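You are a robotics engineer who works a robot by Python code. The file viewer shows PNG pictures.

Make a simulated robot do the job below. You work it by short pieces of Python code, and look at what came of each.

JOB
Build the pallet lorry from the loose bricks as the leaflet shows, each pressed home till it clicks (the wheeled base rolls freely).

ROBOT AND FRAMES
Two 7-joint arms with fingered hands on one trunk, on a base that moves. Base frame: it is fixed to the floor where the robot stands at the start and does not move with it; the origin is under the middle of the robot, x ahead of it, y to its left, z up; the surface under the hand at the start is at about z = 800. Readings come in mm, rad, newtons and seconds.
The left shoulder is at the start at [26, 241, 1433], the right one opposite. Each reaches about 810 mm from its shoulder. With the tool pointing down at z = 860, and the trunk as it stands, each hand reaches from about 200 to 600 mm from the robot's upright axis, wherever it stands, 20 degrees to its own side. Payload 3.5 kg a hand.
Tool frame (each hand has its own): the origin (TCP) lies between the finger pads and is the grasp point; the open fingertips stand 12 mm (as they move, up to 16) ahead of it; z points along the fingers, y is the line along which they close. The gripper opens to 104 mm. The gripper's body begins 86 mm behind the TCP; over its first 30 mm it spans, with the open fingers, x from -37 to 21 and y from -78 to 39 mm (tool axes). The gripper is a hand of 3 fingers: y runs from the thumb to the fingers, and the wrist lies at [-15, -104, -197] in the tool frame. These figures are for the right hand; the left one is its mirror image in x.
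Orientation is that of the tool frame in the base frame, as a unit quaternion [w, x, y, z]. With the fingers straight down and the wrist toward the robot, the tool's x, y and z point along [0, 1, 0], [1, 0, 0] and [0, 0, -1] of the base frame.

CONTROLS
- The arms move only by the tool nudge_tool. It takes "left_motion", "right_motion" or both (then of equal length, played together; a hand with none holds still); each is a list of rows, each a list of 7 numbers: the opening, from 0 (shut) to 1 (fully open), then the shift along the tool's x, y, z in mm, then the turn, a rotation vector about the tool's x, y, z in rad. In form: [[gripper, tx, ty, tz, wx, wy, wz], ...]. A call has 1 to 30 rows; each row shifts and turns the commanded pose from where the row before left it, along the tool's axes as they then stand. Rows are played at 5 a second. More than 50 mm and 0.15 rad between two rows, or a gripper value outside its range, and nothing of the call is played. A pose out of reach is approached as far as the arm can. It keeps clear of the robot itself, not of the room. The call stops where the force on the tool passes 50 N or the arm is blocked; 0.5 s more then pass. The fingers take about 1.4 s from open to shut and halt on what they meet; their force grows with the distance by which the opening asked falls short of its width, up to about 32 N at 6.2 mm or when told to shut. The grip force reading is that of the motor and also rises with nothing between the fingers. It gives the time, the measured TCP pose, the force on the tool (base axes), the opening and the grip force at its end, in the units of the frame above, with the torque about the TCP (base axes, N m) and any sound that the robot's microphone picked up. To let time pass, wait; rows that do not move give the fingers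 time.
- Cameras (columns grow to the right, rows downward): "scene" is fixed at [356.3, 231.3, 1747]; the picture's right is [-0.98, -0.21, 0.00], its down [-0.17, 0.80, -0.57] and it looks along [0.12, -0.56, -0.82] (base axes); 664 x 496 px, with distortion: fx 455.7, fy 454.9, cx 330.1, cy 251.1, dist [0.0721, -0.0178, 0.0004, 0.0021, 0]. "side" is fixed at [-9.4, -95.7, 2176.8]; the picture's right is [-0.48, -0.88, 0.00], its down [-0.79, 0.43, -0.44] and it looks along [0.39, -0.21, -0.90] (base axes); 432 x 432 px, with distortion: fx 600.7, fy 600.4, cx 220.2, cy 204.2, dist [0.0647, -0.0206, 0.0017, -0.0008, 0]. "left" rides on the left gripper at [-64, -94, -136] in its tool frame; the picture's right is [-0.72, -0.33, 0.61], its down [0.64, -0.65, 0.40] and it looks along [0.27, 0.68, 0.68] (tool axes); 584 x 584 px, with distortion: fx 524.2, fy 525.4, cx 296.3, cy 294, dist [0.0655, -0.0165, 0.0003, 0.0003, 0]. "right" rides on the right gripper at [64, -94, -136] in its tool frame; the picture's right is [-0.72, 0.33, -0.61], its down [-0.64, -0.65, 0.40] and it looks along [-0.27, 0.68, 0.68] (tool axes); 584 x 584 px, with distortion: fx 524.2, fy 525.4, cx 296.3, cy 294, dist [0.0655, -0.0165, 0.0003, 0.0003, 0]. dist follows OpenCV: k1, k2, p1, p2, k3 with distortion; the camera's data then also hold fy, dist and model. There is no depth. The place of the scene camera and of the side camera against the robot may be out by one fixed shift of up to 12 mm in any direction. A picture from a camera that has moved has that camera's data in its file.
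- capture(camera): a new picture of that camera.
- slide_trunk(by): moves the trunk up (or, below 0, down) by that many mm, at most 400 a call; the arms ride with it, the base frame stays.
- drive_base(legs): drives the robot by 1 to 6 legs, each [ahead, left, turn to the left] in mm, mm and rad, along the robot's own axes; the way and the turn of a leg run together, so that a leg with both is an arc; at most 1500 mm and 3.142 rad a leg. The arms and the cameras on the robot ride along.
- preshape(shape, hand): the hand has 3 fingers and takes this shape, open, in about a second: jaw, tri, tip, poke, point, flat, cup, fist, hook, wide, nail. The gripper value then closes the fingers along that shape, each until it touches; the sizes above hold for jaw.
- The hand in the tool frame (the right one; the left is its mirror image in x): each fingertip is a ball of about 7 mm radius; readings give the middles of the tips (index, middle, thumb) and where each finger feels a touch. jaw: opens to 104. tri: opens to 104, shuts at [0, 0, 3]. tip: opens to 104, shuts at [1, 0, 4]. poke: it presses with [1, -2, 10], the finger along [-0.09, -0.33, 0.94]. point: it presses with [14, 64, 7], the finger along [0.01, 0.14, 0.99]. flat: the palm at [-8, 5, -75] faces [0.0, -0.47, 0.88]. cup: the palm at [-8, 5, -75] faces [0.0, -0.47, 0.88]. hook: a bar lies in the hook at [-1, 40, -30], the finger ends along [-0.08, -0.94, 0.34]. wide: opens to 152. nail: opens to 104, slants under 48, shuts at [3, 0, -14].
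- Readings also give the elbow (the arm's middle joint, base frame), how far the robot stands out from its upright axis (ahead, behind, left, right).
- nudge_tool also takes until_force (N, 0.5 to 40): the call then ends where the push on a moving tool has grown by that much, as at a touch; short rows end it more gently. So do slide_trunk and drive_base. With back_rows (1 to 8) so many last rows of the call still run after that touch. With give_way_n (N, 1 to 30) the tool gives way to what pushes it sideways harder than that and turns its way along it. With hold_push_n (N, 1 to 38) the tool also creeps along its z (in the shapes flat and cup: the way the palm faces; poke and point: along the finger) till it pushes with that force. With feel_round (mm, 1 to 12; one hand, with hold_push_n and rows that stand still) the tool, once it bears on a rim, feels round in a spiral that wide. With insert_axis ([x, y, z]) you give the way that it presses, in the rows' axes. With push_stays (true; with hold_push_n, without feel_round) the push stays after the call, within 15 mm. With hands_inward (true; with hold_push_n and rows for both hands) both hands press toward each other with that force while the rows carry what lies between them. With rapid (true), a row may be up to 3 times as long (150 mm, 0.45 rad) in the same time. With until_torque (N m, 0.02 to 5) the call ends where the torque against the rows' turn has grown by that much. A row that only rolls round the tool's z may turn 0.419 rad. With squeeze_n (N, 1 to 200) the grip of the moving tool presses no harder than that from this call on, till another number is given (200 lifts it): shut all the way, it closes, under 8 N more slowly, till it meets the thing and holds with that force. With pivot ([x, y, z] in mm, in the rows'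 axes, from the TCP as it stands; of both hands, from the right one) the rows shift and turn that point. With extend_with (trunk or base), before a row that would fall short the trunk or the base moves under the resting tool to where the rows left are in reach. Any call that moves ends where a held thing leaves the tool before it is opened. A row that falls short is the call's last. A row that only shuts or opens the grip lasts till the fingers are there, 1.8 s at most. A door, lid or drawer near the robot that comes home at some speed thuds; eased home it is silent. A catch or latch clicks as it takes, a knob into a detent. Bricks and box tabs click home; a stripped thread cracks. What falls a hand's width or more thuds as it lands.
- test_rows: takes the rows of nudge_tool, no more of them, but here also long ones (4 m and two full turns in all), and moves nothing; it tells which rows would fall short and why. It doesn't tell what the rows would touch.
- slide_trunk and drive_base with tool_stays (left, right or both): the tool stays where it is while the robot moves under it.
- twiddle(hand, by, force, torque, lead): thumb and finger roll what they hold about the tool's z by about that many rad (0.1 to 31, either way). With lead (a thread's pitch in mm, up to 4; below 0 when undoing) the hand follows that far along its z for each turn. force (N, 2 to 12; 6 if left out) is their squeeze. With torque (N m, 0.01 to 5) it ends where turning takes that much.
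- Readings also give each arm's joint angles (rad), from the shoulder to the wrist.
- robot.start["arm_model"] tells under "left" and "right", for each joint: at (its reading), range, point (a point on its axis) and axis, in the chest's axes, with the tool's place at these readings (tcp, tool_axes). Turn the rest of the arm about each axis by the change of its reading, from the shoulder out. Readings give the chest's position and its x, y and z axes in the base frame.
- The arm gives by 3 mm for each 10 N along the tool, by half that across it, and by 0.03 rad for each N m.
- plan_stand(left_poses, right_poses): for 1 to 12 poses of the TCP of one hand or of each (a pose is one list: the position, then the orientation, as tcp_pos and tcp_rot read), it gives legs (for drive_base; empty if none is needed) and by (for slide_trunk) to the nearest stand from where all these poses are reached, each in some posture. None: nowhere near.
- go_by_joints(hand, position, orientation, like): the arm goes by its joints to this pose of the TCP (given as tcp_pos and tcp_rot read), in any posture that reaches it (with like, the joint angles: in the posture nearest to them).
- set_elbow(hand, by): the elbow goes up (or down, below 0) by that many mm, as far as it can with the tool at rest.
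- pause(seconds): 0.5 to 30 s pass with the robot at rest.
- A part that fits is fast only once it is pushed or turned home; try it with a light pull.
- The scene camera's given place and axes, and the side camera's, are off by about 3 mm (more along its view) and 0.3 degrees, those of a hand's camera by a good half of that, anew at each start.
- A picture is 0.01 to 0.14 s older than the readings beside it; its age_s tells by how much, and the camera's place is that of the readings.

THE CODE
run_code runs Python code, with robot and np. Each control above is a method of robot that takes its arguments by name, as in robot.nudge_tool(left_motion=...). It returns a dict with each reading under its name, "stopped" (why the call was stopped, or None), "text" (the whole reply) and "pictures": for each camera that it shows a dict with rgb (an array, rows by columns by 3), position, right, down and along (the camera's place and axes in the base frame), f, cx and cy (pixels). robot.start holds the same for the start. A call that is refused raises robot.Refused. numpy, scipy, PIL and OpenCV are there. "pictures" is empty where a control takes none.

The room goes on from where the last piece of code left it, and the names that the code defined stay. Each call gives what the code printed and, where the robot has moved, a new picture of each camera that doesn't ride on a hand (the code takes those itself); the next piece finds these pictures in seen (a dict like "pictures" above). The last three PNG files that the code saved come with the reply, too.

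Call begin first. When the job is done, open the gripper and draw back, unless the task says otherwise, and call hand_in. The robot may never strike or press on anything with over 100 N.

Request:
begin()

```text
The code runs in /workdir/runs/start0.
t: 0.0
left_tcp_pos: [345.0, -39.1, 1108.3]
left_tcp_rot: [0.0, 0.707, 0.708, 0.0]
left_ft_force: [-0.1, 0.6, -0.5]
left_wrist_torque: [0.02, -0.01, -0.01]
left_grip_width: 103.7
left_grip_force: 0.0
left_shape: jaw
left_fingertips: [[-5.6, 58.5, 3.1], [11.3, 59.0, 4.6], [0.4, -58.3, 2.0]]
left_joint angles: [0.346, -0.096, -0.988, 1.995, -0.332, -1.878, 0.853]
left_elbow: [135.7, 188.1, 1157.0]
right_tcp_pos: [303.5, -394.1, 1079.1]
right_tcp_rot: [0.0, 0.707, 0.708, -0.001]
right_ft_force: [0.3, 0.4, 0.2]
right_wrist_torque: [0.01, 0.01, -0.05]
right_grip_width: 103.8
right_grip_force: 0.2
right_shape: jaw
right_fingertips: [[6.0, 58.4, 3.2], [-10.6, 59.0, 4.2], [-0.6, -59.3, 1.6]]
right_joint angles: [-0.707, 0.909, 0.405, 2.309, 0.682, -1.005, 0.429]
right_elbow: [-72.7, -485.5, 1286.8]
trunk travel left (down, up): [-528.0, 226.0]
robot x, y, heading: [-1.0, 0.9, 0.003]
stands out: [420.0, 240.0, 299.0, 560.0]
chest position: [5.9, -0.1, 1433.5]
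chest axes: [[0.9999, 0.0, -0.0161], [0.0, 1.0, 0.0], [0.0161, 0.0, 0.9999]]
at 0 s; pictures: scene, side
```

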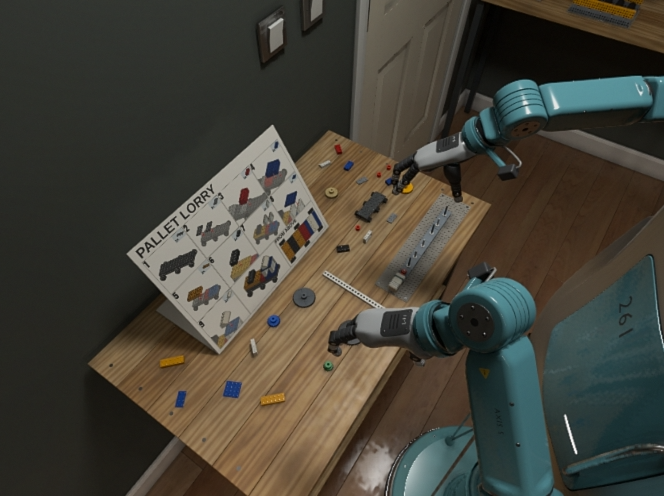

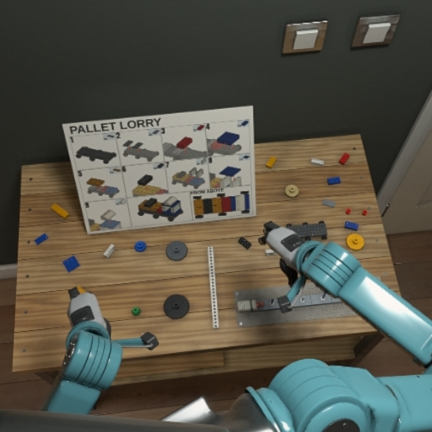

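```python
import numpy as np, cv2
from PIL import Image
print(robot.start.keys())
for c in ['left','right']:
    r=robot.capture(camera=c)
    print(r.keys())
    p=r['pictures'][c]
    print({k:v for k,v in p.items() if k!='rgb'})
    Image.fromarray(p['rgb']).save(c+'.png')
p=robot.start['pictures']['side']
print({k:v for k,v in p.items() if k!='rgb'})
Image.fromarray(p['rgb']).resize((1296,1296),Image.LANCZOS).save('side.png')
print(robot.start['arm_model'])
```

```text
dict_keys(['stopped', 'text', 't', 'left_tcp_pos', 'left_tcp_rot', 'left_ft_force', 'left_wrist_torque', 'left_grip_width', 'left_grip_force', 'left_shape', 'left_fingertips', 'left_joint angles', 'left_elbow', 'right_tcp_pos', 'right_tcp_rot', 'right_ft_force', 'right_wrist_torque', 'right_grip_width', 'right_grip_force', 'right_shape', 'right_fingertips', 'right_joint angles', 'right_elbow', 'trunk travel left (down, up)', 'robot x, y, heading', 'stands out', 'chest position', 'chest axes', 'pictures', 'arm_model'])
dict_keys(['stopped', 'text', 'taken', 'pictures'])
{'position': array([ 251.5, -103.6, 1244.4]), 'right': array([-0.3266, -0.7196, -0.6127]), 'down': array([-0.6524,  0.6408, -0.4047]), 'along': array([ 0.6839,  0.2675, -0.6788]), 'f': 524.2, 'cx': 296.3, 'cy': 294.0, 'fy': 525.4, 'dist': array([ 0.0655, -0.0165,  0.0003,  0.0003,  0.    ]), 'model': 'radial', 'age_s': 0.034}
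dict_keys(['stopped', 'text', 'taken', 'pictures'])
{'position': array([ 206.8, -330.9, 1216. ]), 'right': array([ 0.3273, -0.7186,  0.6135]), 'down': array([-0.6523, -0.6416, -0.4036]), 'along': array([ 0.6837, -0.2681, -0.6787]), 'f': 524.2, 'cx': 296.3, 'cy': 294.0, 'fy': 525.4, 'dist': array([ 0.0655, -0.0165,  0.0003,  0.0003,  0.    ]), 'model': 'radial', 'age_s': 0.045}
{'position': array([  -9.4,  -95.7, 2176.8]), 'right': array([-0.4764, -0.8792,  0.    ]), 'down': array([-0.7896,  0.4279, -0.4399]), 'along': array([ 0.3868, -0.2096, -0.898 ]), 'f': 600.7, 'cx': 220.2, 'cy': 204.2, 'fy': 600.4, 'dist': array([ 0.0647, -0.0206,  0.0017, -0.0008,  0.    ]), 'model': 'radial', 'age_s': 0.022}
{'left': {'at': [0.3447, -0.09564, -0.98803, 1.99491, -0.33144, -1.87763, 0.85294], 'range': [[-1.15192, 2.96706], [-0.40143, 2.56563], [-2.56563, 2.56563], [0.03491, 2.51327], [-2.86234, 2.86234], [-2.00713, 2.00713], [-3.00197, 3.00197]], 'point': [[20.0, 173.5, 0.0], [20.0, 240.5, 0.0], [50.4, 231.9, -84.8], [135.6, 187.8, -275.1], [177.7, 111.5, -240.9], [236.2, -24.4, -122.9], [270.0, -24.4, -166.3]], 'axis': [[0.0, -1.0, 0.0], [0.9412, 0.0, 0.338], [-0.3364, 0.0956, 0.9369], [-0.8036, -0.5479, -0.2327], [-0.3091, 0.7181, -0.6235], [-0.5943, -0.6577, -0.4629], [-0.6145, -0.0001, 0.7889]], 'slides': [False, False, False, False, False, False, False], 'tcp': [343.8, -39.5, -318.5], 'tool_axes': [[0.0, 1.0, 0.0001], [0.9999, 0.0, 0.016], [0.016, 0.0001, -0.9999]]}, 'right': {'at': [-0.70703, 0.90967, 0.40527, 2.30977, 0.68207, -1.00461, 0.42987], 'range': [[-1.15192, 2.96706], [-0.40143, 2.56563], [-2.56563, 2.56563], [0.03491, 2.51327], [-2.86234, 2.86234], [-2.00713, 2.00713], [-3.00197, 3.00197]], 'point': [[20.0, -173.5, 0.0], [20.0, -240.5, 0.0], [-16.1, -311.9, -42.2],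 [-74.4, -485.5, -151.1], [17.8, -475.6, -163.7], [194.7, -408.8, -154.6], [228.5, -408.8, -198.0]], 'axis': [[0.0, -1.0, 0.0], [-0.7603, 0.0, 0.6495], [-0.3988, -0.7893, -0.4668], [0.1714, -0.5642, 0.8077], [0.9345, 0.3527, 0.0481], [0.3297, -0.9086, 0.2565], [0.6145, 0.0003, -0.7889]], 'slides': [False, False, False, False, False, False, False], 'tcp': [302.3, -393.7, -350.2], 'tool_axes': [[-0.0011, 1.0, -0.0005], [0.9999, 0.0011, 0.0159], [0.0159, -0.0005, -0.9999]]}}
at 0 s; pictures: left.png, right.png, side.png
```

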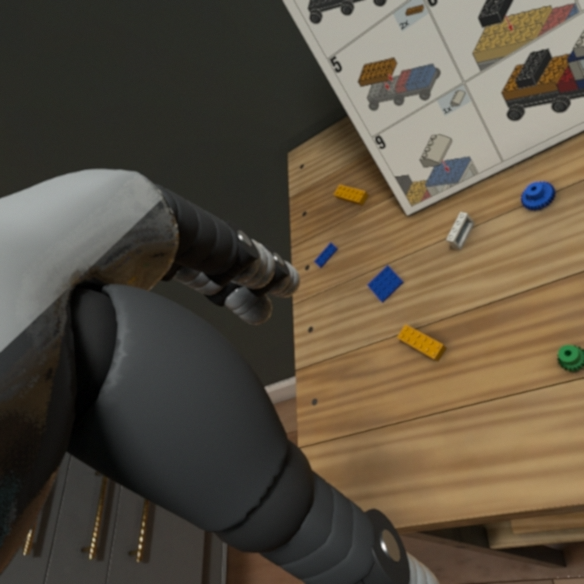

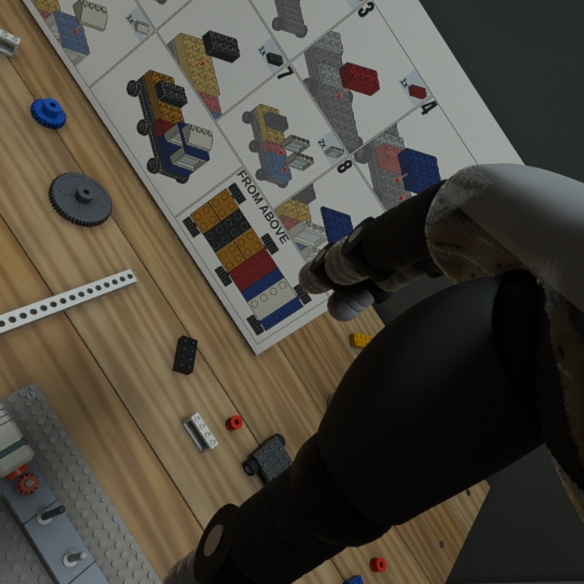

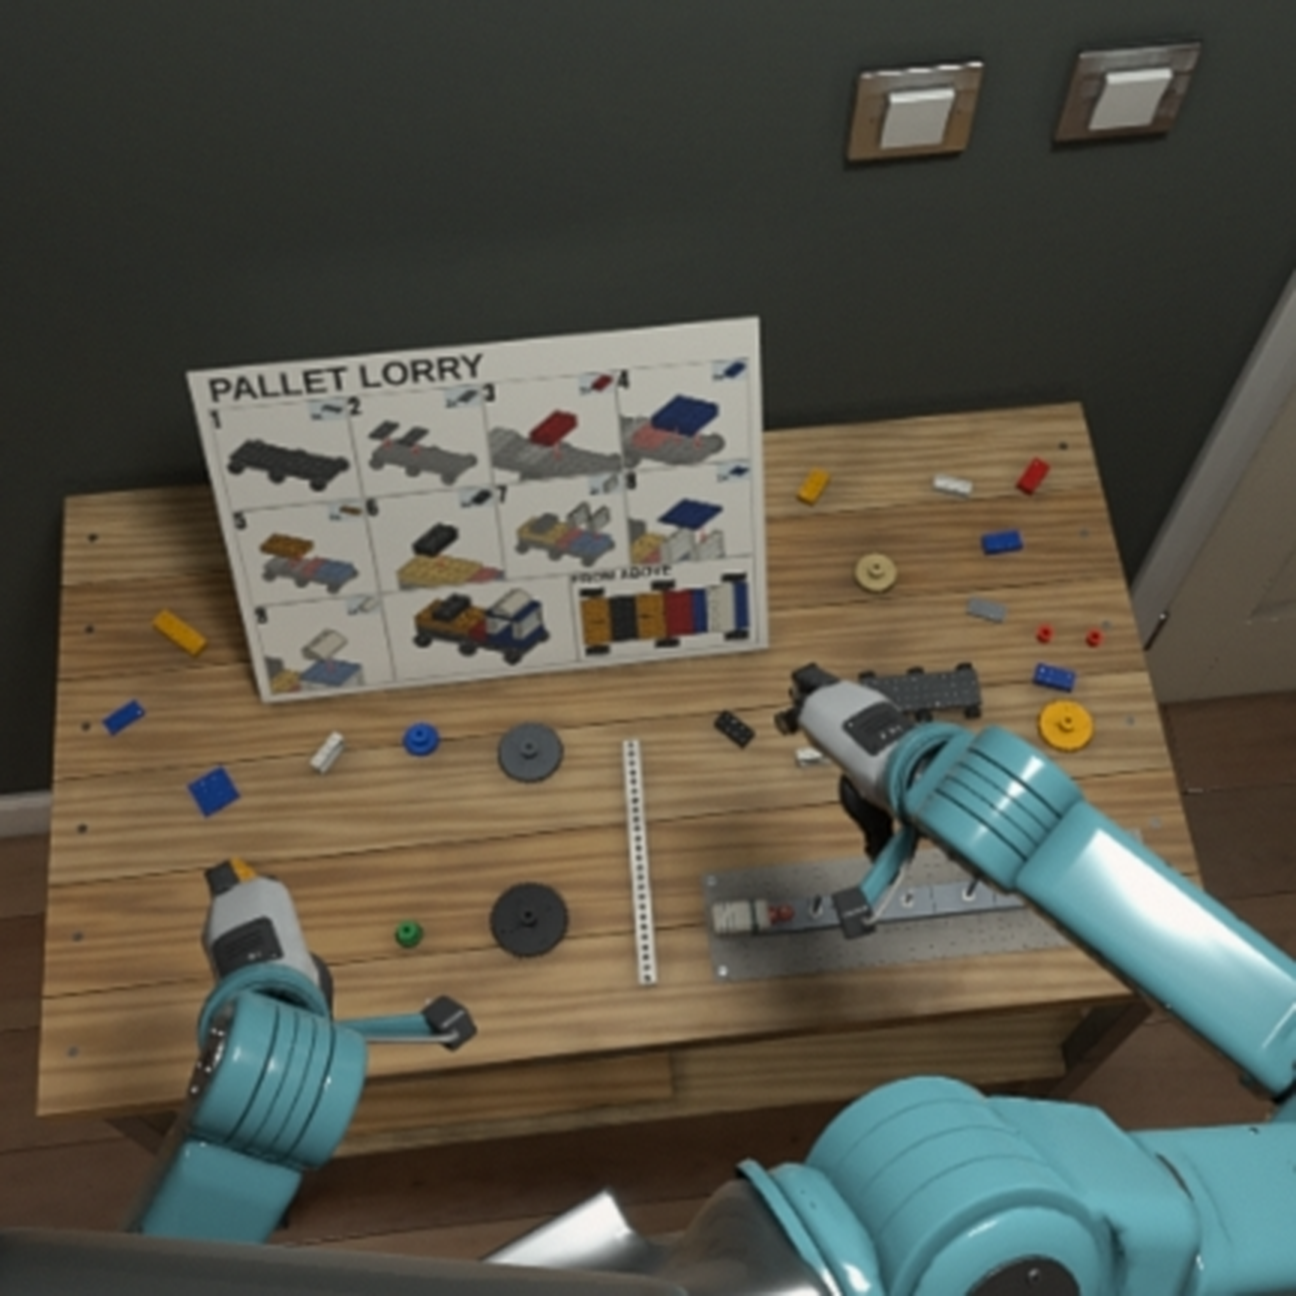

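```python
src = r'''
import numpy as np, cv2, pickle
from PIL import Image
from scipy.spatial.transform import Rotation as Rot
np.set_printoptions(precision=2,suppress=True,linewidth=160)
def K(p): return np.array([[p['f'],0,p['cx']],[0,p.get('fy',p['f']),p['cy']],[0,0,1.]])
def camR(p):
    M=np.array([p['right'],p['down'],p['along']],float).T
    u,s,vt=np.linalg.svd(M); return u@vt
def ray(p,uv):
    uv=np.asarray(uv,float).reshape(-1,1,2)
    n=cv2.undistortPoints(uv,K(p),np.array(p['dist'],float)).reshape(-1,2)
    d=np.c_[n,np.ones(len(n))]@camR(p).T
    return d/np.linalg.norm(d,axis=1)[:,None]
def back(p,uv,z):
    d=ray(p,uv); o=np.array(p['position'],float)
    r=o+d*((z-o[2])/d[:,2])[:,None]
    return r[0] if np.ndim(uv)==1 else r
def proj(p,X):
    X1=np.asarray(X,float).reshape(-1,3)
    c=(X1-np.array(p['position']))@camR(p)
    uv,_=cv2.projectPoints(c.reshape(-1,1,3),np.zeros(3),np.zeros(3),K(p),np.array(p['dist'],float))
    uv=uv.reshape(-1,2)
    return uv[0] if np.ndim(X)==1 else uv
def tri(obs):
    A=np.zeros((3,3));b=np.zeros(3)
    for p,uv in obs:
        d=ray(p,uv)[0];M=np.eye(3)-np.outer(d,d);A+=M;b+=M@np.array(p['position'])
    X=np.linalg.solve(A,b)
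    return X,[np.round(proj(p,X)-np.array(uv),1) for p,uv in obs]
def q2R(q): return Rot.from_quat([q[1],q[2],q[3],q[0]]).as_matrix()
def R2q(R):
    q=Rot.from_matrix(R).as_quat(); return [float(q[3]),float(q[0]),float(q[1]),float(q[2])]
def Rz(a): return Rot.from_euler('z',a,degrees=True).as_matrix()
def Rx(a): return Rot.from_euler('x',a,degrees=True).as_matrix()
def Ry(a): return Rot.from_euler('y',a,degrees=True).as_matrix()
R0=np.array([[0,1,0],[1,0,0],[0,0,-1.]]).T
def save(im,name,scale=1):
    im=Image.fromarray(np.ascontiguousarray(im))
    if scale!=1: im=im.resize((int(im.width*scale),int(im.height*scale)),Image.BICUBIC)
    im.save(name)
def planeview(p,O,U,V,w,h,s):
    # picture of the plane O+u*U+v*V, u in 0..w (right), v in 0..h (down), s px/mm
    us=(np.arange(int(w*s))+.5)/s; vs=(np.arange(int(h*s))+.5)/s
    uu,vv=np.meshgrid(us,vs)
    X=np.array(O)+uu[...,None]*np.array(U)+vv[...,None]*np.array(V)
    c=(X-np.array(p['position']))@camR(p)
    x=c[...,0]/c[...,2];y=c[...,1]/c[...,2]
    k1,k2,p1,p2,k3=p['dist'];r2=x*x+y*y
    g=1+k1*r2+k2*r2*r2+k3*r2**3
    xd=x*g+2*p1*x*y+p2*(r2+2*x*x);yd=y*g+p1*(r2+2*y*y)+2*p2*x*y
    mx=(xd*p['f']+p['cx']);my=(yd*p.get('fy',p['f'])+p['cy'])
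    bad=(c[...,2]<=0)|(r2>2);mx[bad]=-10
    return cv2.remap(p['rgb'],mx.astype(np.float32),my.astype(np.float32),cv2.INTER_CUBIC)
'''
open('lib.py','w').write(src); exec(src)
S=robot.start['pictures']['side']; C=robot.start['pictures']['scene']
for n,uv in dict(tl=(65,497),tr=(1081,402),bl=(38,1115),br=(1205,990),base=(920,690),leafbl=(264,700),leafbr=(768,648)).items():
    print(n,back(S,np.array(uv)/3-1/3,800))
for n,a,b in [('tblcorner',(65/3,497/3),(89,363)),('leafTL',(188/3,372/3),(127,252)),('leafTR',(758/3,317/3),(274,125)),('leafBL',(264/3,700/3),(220,353)),('leafBR',(768/3,648/3),(328,227)),('green',(408/3,934/3),(327.5,366))]:
    print(n,tri([(S,np.array(a)-1/3),(C,b)]))
save(C['rgb'],'scene.png',2)
```

```text
tl [931.3  -13.82 800.  ]
tr [ 590.42 -849.85  800.  ]
bl [440.29 185.4  800.  ]
br [ 103.11 -630.23  800.  ]
base [ 418.87 -572.42  800.  ]
leafbl [670.48 -89.63 800.  ]
leafbr [ 512.48 -480.47  800.  ]
tblcorner (array([921.8 , -15.41, 819.3 ]), [array([-0.3, -1.2]), array([1.3, 0.8])])
leafTL (array([ 801.32, -144.46, 1079.63]), [array([-0.6, -1.6]), array([1.9, 1.1])])
leafTR (array([ 648.58, -532.88, 1074.92]), [array([-0.2, -1. ]), array([0.8, 0.7])])
leafBL (array([665.01, -90.92, 817.89]), [array([-0.1, -1.3]), array([1.1, 1. ])])
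leafBR (array([ 513.76, -480.26,  808.42]), [array([-0.2, -1.8]), array([1.3, 1.2])])
green (array([ 434.06, -113.  ,  809.91]), [array([ 0.2, -2. ]), array([1.5, 1.6])])
at 0 s; pictures: scene.png
```

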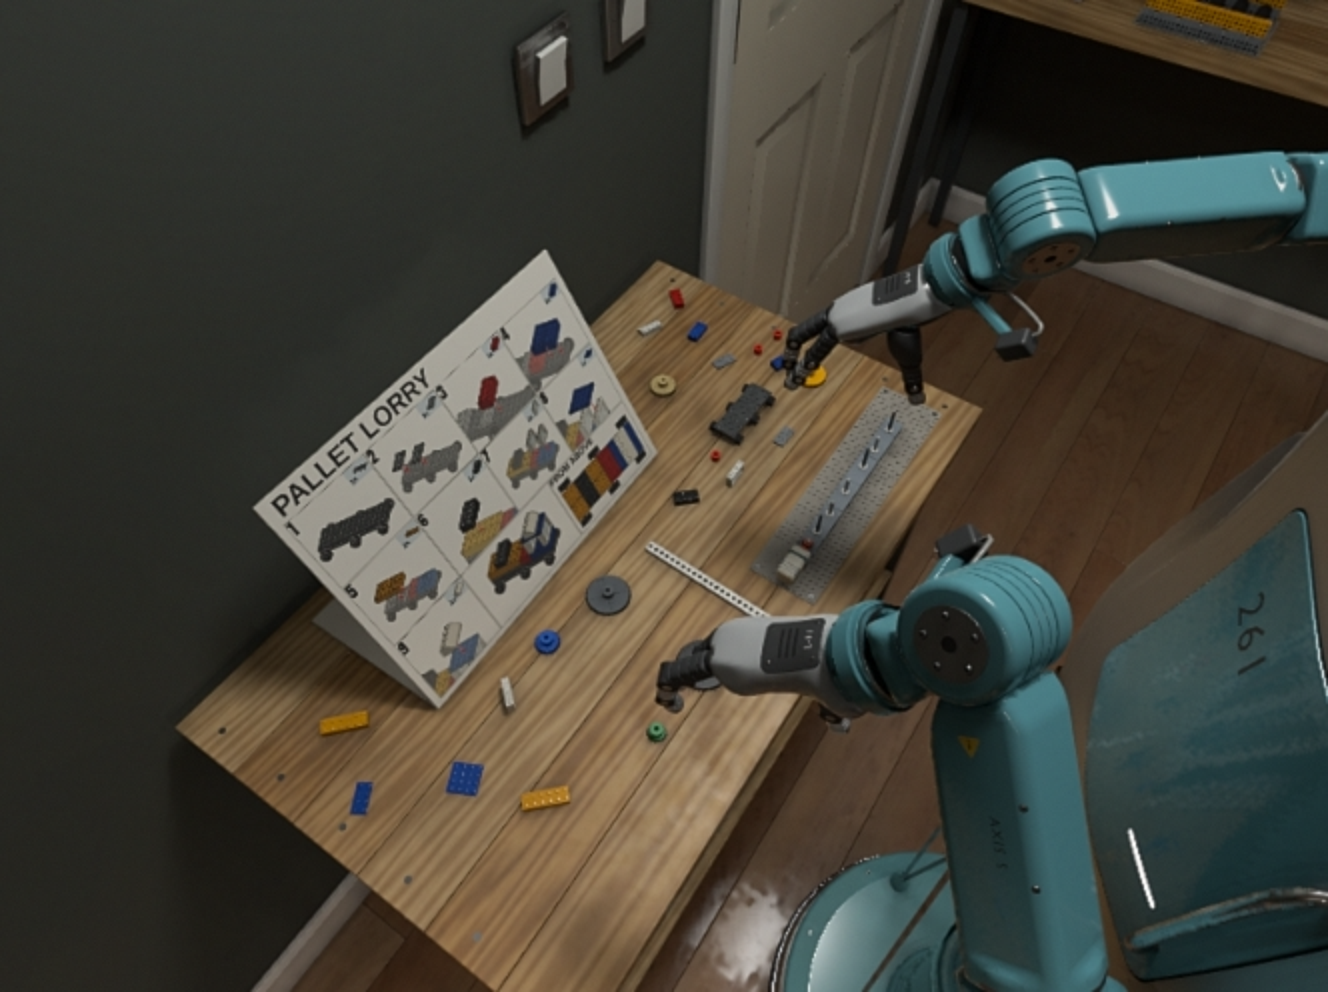

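```python
src2 = r'''
ST={}
def upd(r):
    for k,v in r.items():
        if k!='pictures': ST[k]=v
    return r
def pose(h): return np.array(ST[h+'_tcp_pos'],float), q2R(ST[h+'_tcp_rot'])
GR={'left':1.0,'right':1.0}
def mkrows(p0,Ra,p1,Rb,g,step=40,astep=0.12,n=None):
    rv=Rot.from_matrix(Ra.T@Rb).as_rotvec()
    if n is None: n=max(1,int(np.ceil(np.linalg.norm(p1-p0)/step)),int(np.ceil(np.linalg.norm(rv)/astep)))
    rows=[];R=Ra.copy();d=(np.array(p1)-p0)/n
    for i in range(n):
        rows.append([float(g)]+[float(x) for x in R.T@d]+[float(x) for x in rv/n])
        R=R@Rot.from_rotvec(rv/n).as_matrix()
    return rows
def brief(h,r=None):
    p,R=pose(h)
    print(h,'t',ST['t'],'pos',p,'F',ST[h+'_ft_force'],'T',ST[h+'_wrist_torque'],'w',ST[h+'_grip_width'],'gf',ST[h+'_grip_force'],'stop',ST['stopped'])
def nudge(h,rows,**kw):
    r=upd(robot.nudge_tool(**{h+'_motion':rows},**kw)); GR[h]=rows[-1][0]; return r
def move(h,p1,Rb=None,g=None,step=40,astep=0.12,quiet=False,**kw):
    p0,Ra=pose(h)
    if Rb is None: Rb=Ra
    if g is None: g=GR[h]
    rows=mkrows(p0,Ra,np.array(p1,float),Rb,g,step,astep)
    for i in range(0,len(rows),30):
        r=nudge(h,rows[i:i+30],**kw)
        if r['stopped']: break
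    p,R=pose(h)
    if not quiet:
        brief(h); print('   err',p-np.array(p1),np.degrees(Rot.from_matrix(R@Rb.T).as_rotvec()))
    return r
def test(h,p1,Rb=None):
    p0,Ra=pose(h)
    if Rb is None: Rb=Ra
    rows=mkrows(p0,Ra,np.array(p1,float),Rb,GR[h])
    if len(rows)>30: rows=mkrows(p0,Ra,np.array(p1,float),Rb,GR[h],n=30)
    return robot.test_rows(**{h+'_motion':rows})['text']
PICS={}
def cap(c,name=None):
    p=robot.capture(camera=c)['pictures'][c]
    if c in('left','right'): p['tcp'],p['R']=pose(c)
    if name: PICS[name]=p
    return p
'''
open('lib2.py','w').write(src2); exec(src2)
upd(robot.start)
CAM={}
for h in ['left','right']:
    p=cap(h,'start_'+h); t,R=pose(h)
    CAM[h]=(R.T@(p['position']-t),R.T@camR(p)); print(CAM[h])
TA=-22.2
TF=Rz(TA)  # table axes: x depth, y left
LO=np.array([801,-144,1077.]); LU=np.array([648.6-801.3,-532.9+144.5,0]);LU/=np.linalg.norm(LU)
LV=np.array([665,-91,812.])-LO; LV-=LU*(LV@LU); print(np.linalg.norm(LV)); LV/=np.linalg.norm(LV); LN=np.cross(LV,LU); print(LN)
save(planeview(PICS['start_right'],LO-10*LU-10*LV,LU,LV,440,330,3),'a.png')
print(test('right',[420,-330,1120],R0))
```

```text
(array([ -64.37,  -93.59, -136.1 ]), array([[-0.72,  0.64,  0.27],
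       [-0.33, -0.65,  0.68],
       [ 0.61,  0.4 ,  0.68]]))
(array([  63.14,  -96.8 , -136.85]), array([[-0.72, -0.64, -0.27],
       [ 0.33, -0.65,  0.68],
       [-0.61,  0.41,  0.68]]))
302.5389393450271
[-0.82  0.32  0.48]
every row is in reach
right fingertips at the last pose, as now bent (base frame): [[477.0, -324.0, 1117.0], [478.0, -341.0, 1116.0], [360.0, -330.0, 1118.0]]
at 0 s; pictures: scene, side, a.png
```

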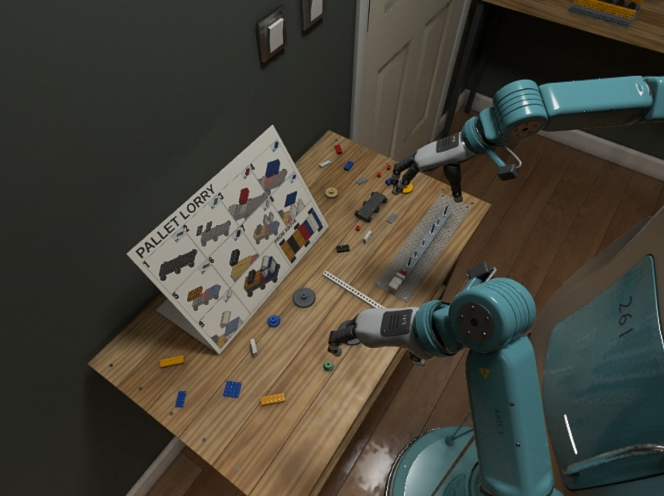

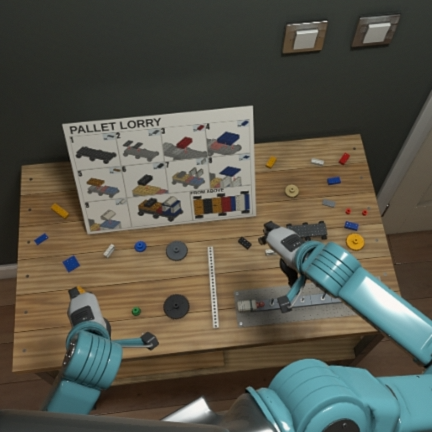

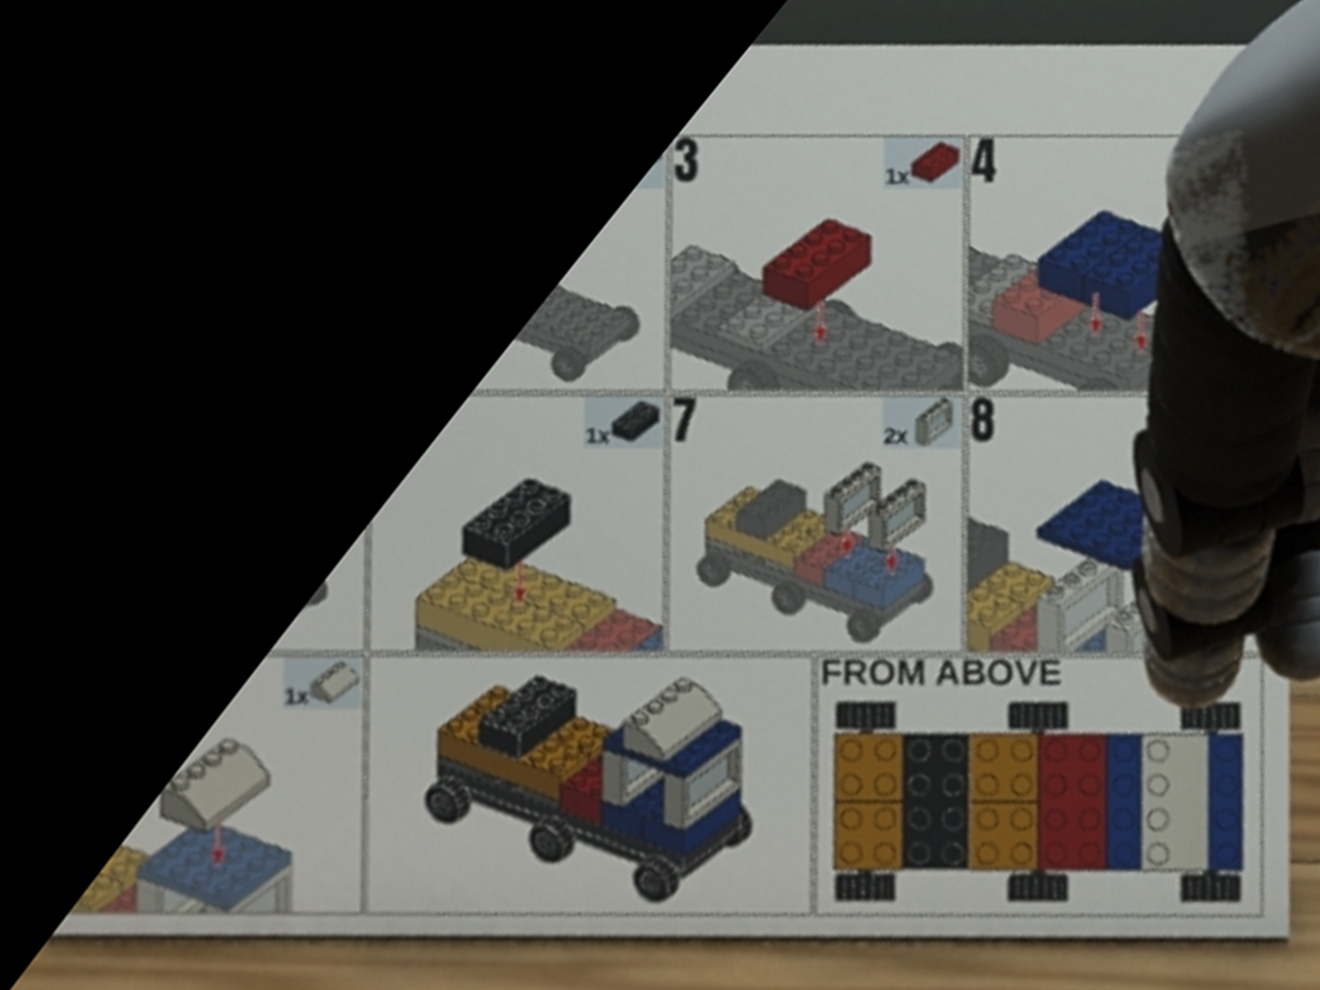

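```python
print(test('left',[345,180,1108],R0))
move('left',[345,180,1108],R0)
move('right',[470,-270,1080],Rz(0)@R0)
p=cap('right','leaf1'); t,R=pose('right'); print(R.T@(p['position']-t))
save(p['rgb'],'a.png')
save(planeview(p,LO-10*LU-10*LV,LU,LV,440,330,3),'b.png')
```

```text
every row is in reach
left fingertips at the last pose, as now bent (base frame): [[403.0, 173.0, 1107.0], [404.0, 190.0, 1106.0], [286.0, 180.0, 1108.0]]
left t 1.8 pos [ 344.1  178.2 1109.3] F [-0.1, 0.3, -0.5] T [-0.01, -0.01, 0.0] w 103.7 gf 0.1 stop None
   err [-0.9 -1.8  1.3] [-0.08 -0.08  0.  ]
right t 3.4 pos [ 469.8 -268.5 1079.4] F [-0.7, 0.0, 0.3] T [0.01, -0.03, 0.02] w 103.8 gf 0.0 stop None
   err [-0.2  1.5 -0.6] [-0.16  0.16  0.08]
[  63.25  -96.4  -137.41]
at 3 s; pictures: scene, side, a.png, b.png
```

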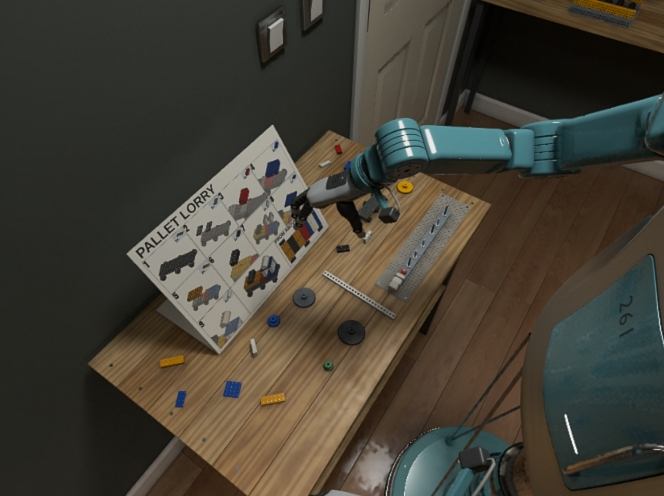

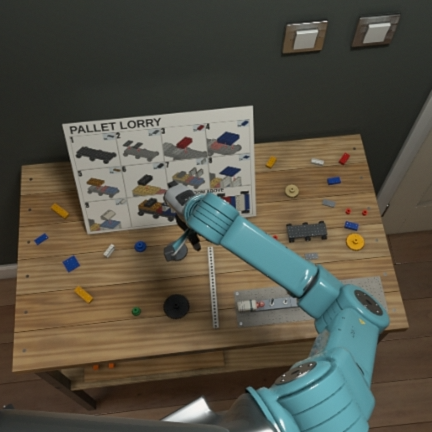

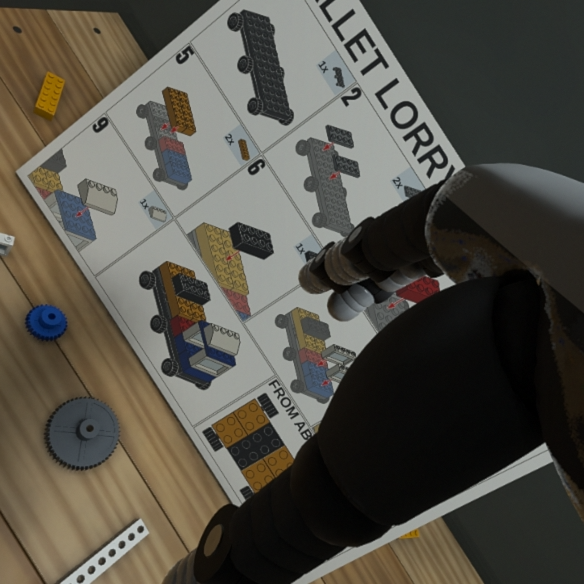

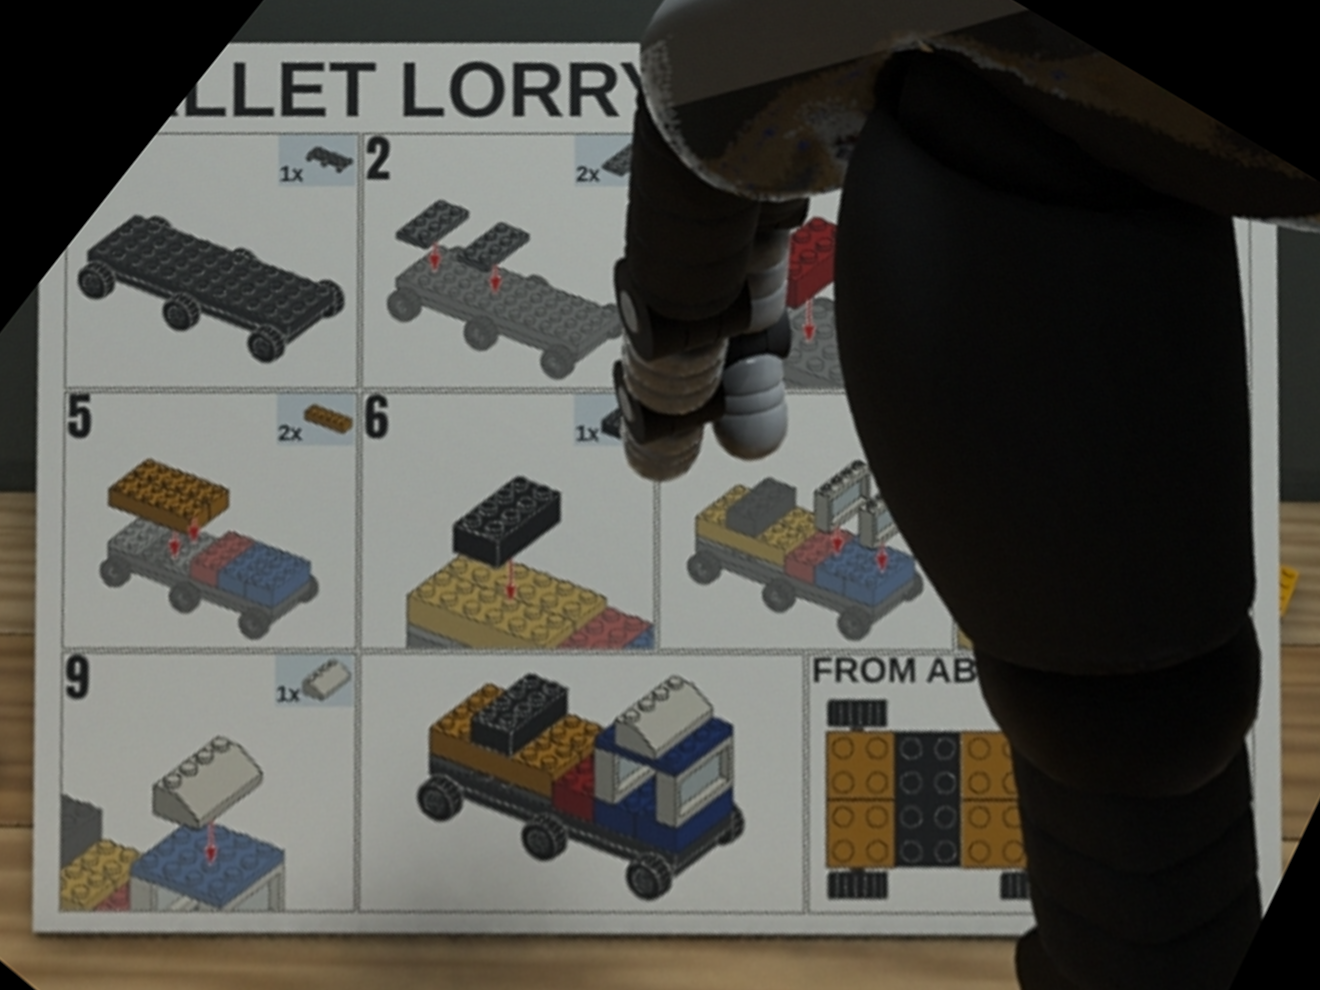

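```python
move('right',[480,-400,1080],R0)
p=cap('right','leaf2')
save(planeview(p,LO+90*LU+25*LV,LU,LV,240,190,5),'a.png')
move('right',[425,-540,1070],R0)
p=cap('right','leaf3')
save(planeview(p,LO+190*LU+25*LV,LU,LV,240,280,5),'b.png')
save(p['rgb'],'c.png',2)
```

```text
right t 4.7 pos [ 479.6 -400.3 1081.1] F [0.5, -0.1, 0.3] T [0.0, -0.02, 0.03] w 103.8 gf 0.0 stop None
   err [-0.4 -0.3  1.1] [-0.08  0.08  0.08]
right t 6.0 pos [ 424.1 -540.7 1067.5] F [-0.4, 0.1, -0.4] T [0.02, -0.02, -0.01] w 103.8 gf 0.1 stop None
   err [-0.9 -0.7 -2.5] [ 0.24 -0.41  0.  ]
at 6 s; pictures: scene, side, a.png, b.png, c.png
```

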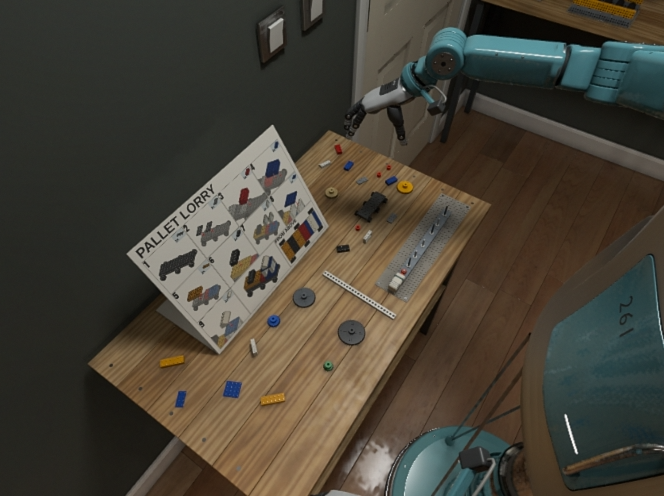

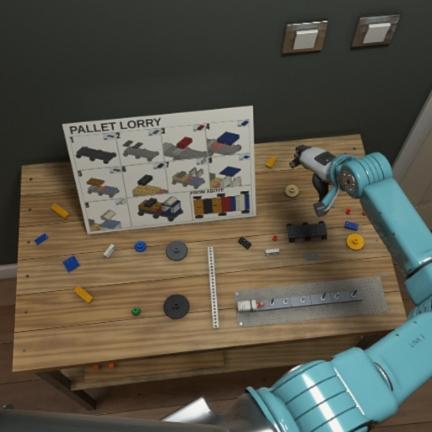

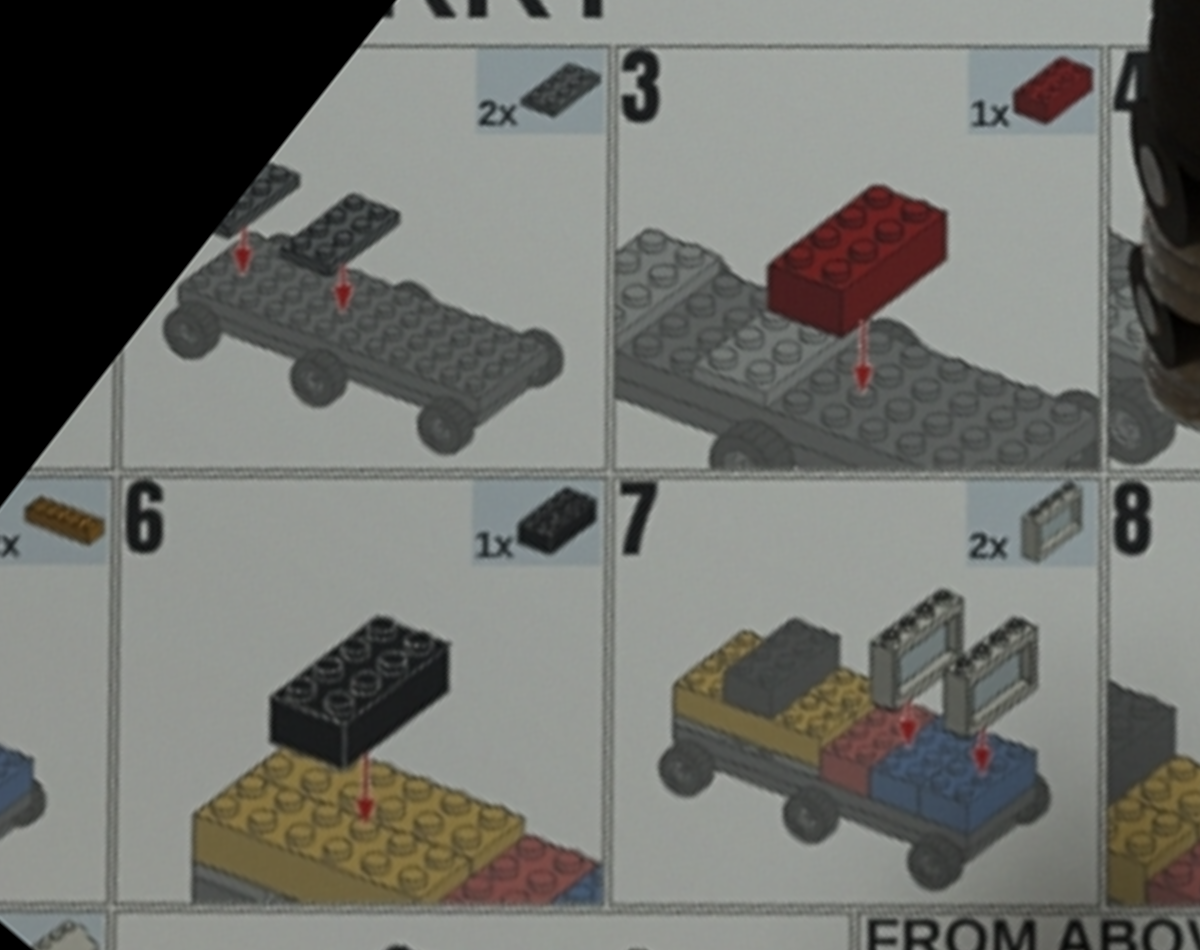

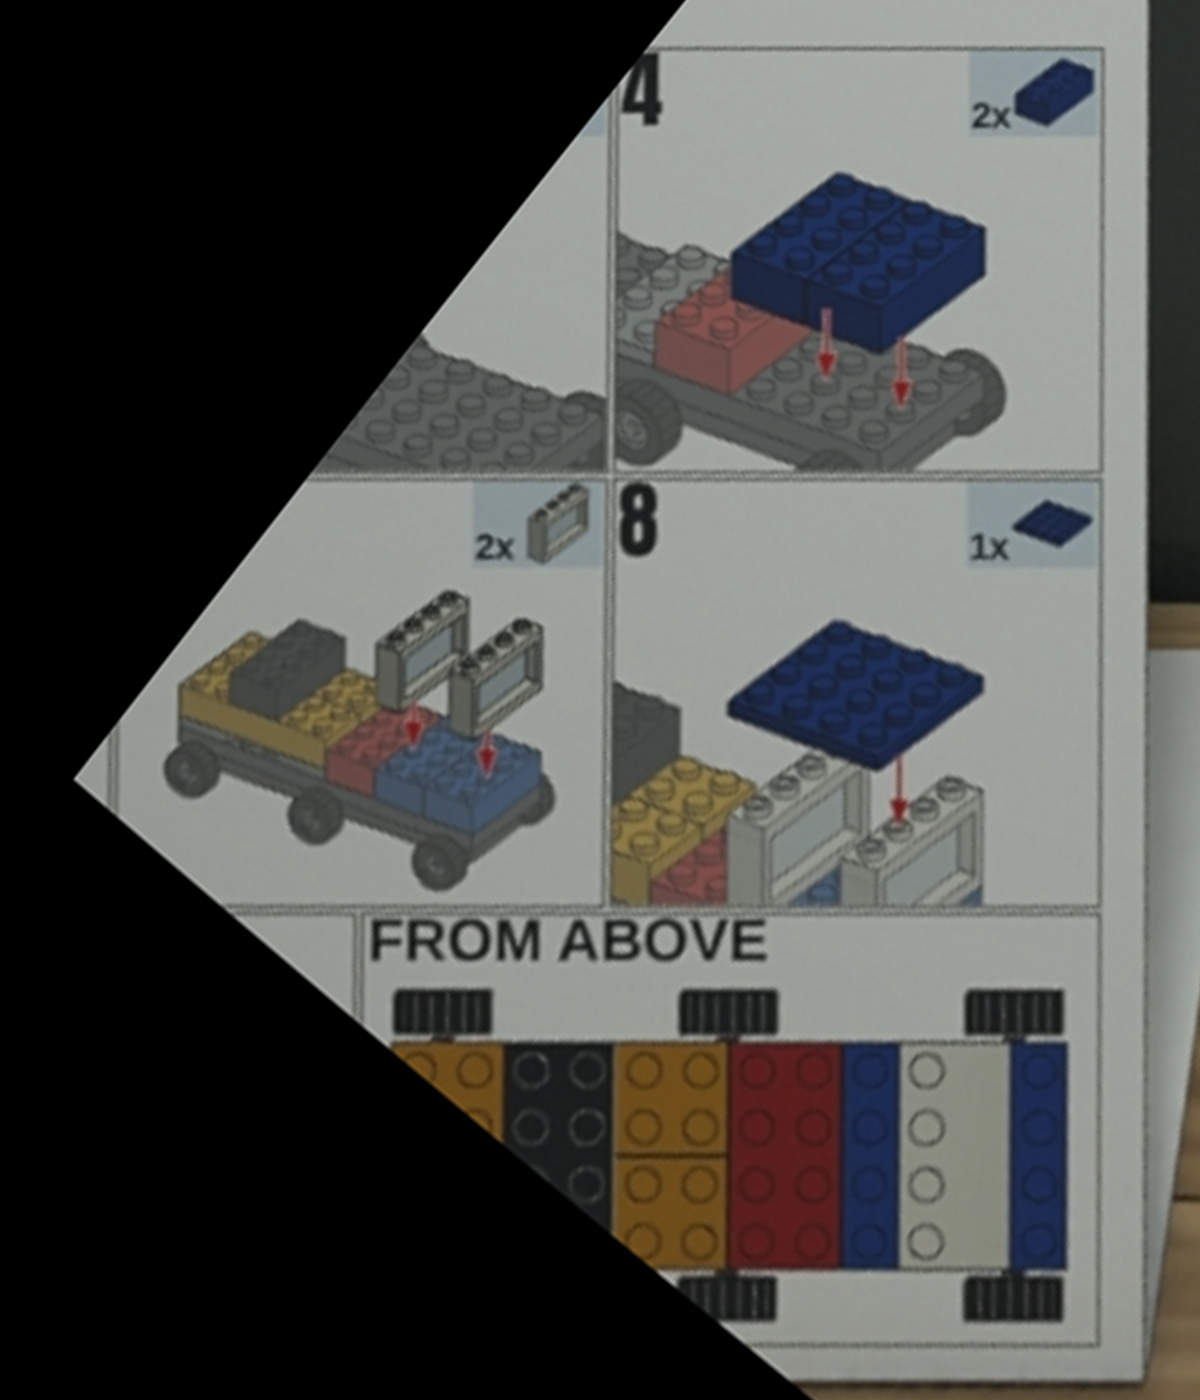

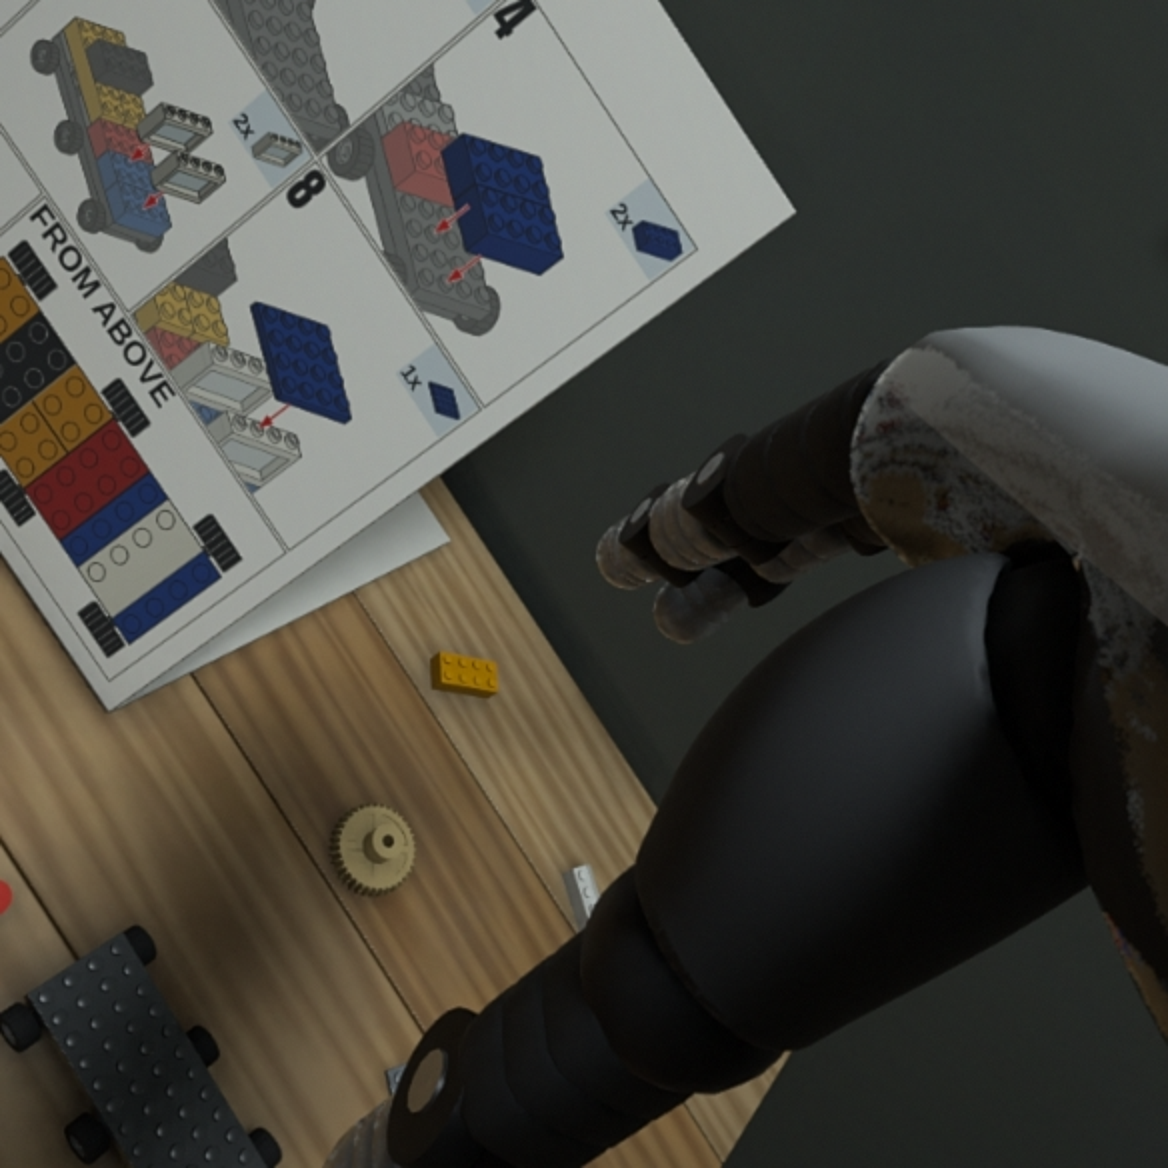

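```python
def T2B(d,l,z): return TF@np.array([d,l,z],float)
def B2T(X): return TF.T@np.array(X,float)
def topview(p,d0,d1,l0,l1,z,s,grid=None):
    # up = depth, left = left
    im=planeview(p,T2B(d1,l1,z),TF@np.array([0,-1.,0]),TF@np.array([-1.,0,0]),l1-l0,d1-d0,s)
    if grid:
        for d in np.arange(np.ceil(d0/grid)*grid,d1,grid):
            y=int((d1-d)*s); cv2.line(im,(0,y),(8,y),(255,255,0),1); cv2.putText(im,'%d'%d,(10,y+4),0,0.4,(255,255,0),1)
        for l in np.arange(np.ceil(l0/grid)*grid,l1,grid):
            x=int((l1-l)*s); cv2.line(im,(x,0),(x,8),(255,255,0),1); cv2.putText(im,'%d'%l,(x-12,20),0,0.4,(255,255,0),1)
    return im
S2=seen['side']; 
save(topview(S2,300,900,-600,380,805,1.4,50),'a.png')
S=robot.start['pictures']['side']
parts=dict(or6a=(180,632),or6b=(84*3,295*3),bplate24=(124,717),bplate44=(214,791),win1=(327,752),black=(734,728),win2=(272*3,252*3),grey1=(311*3,257*3),grey2=(987,609),blue1=(1055,677),blue2=(1001,542),red=(1033,476),slope=(952,485),or4=(814,486),chassis=(307*3,231*3))
for n,uv in parts.items(): print(n,B2T(back(S,np.array(uv)/3-1/3,805)))
for n in ['red','slope']:
    X=back(S,np.array(parts[n])/3-1/3,805)
    print(robot.plan_stand(right_poses=[[list(X),R2q(TF@R0)]])['text'] if 0 else '')
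    try: print(robot.plan_stand(right_poses=[[*map(float,X),*R2q(TF@R0)]]))
    except Exception as e: print(e)
```

```text
or6a [722.57 238.26 805.  ]
or6b [494.61 180.21 805.  ]
bplate24 [649.84 282.72 805.  ]
bplate44 [576.77 209.92 805.  ]
win1 [600.4  119.19 805.  ]
black [ 584.89 -213.08  805.  ]
win2 [ 553.21 -276.4   805.  ]
grey1 [ 530.13 -368.77  805.  ]
grey2 [ 669.83 -439.91  805.  ]
blue1 [ 601.64 -483.98  805.  ]
blue2 [ 732.08 -463.99  805.  ]
red [ 793.91 -504.37  805.  ]
slope [ 792.71 -432.25  805.  ]
or4 [ 804.96 -311.92  805.  ]
chassis [ 599.24 -371.06  805.  ]

{'stopped': None, 'text': 'legs: [[75.0, -150.0, 0.0]]\nby: -300.0', 'legs': [[75.0, -150.0, 0.0]], 'by': -300.0, 'pictures': {}}

{'stopped': None, 'text': 'legs: [[75.0, -75.0, 0.0]]\nby: -400.0', 'legs': [[75.0, -75.0, 0.0]], 'by': -400.0, 'pictures': {}}
at 6 s; pictures: scene, side, a.png
```

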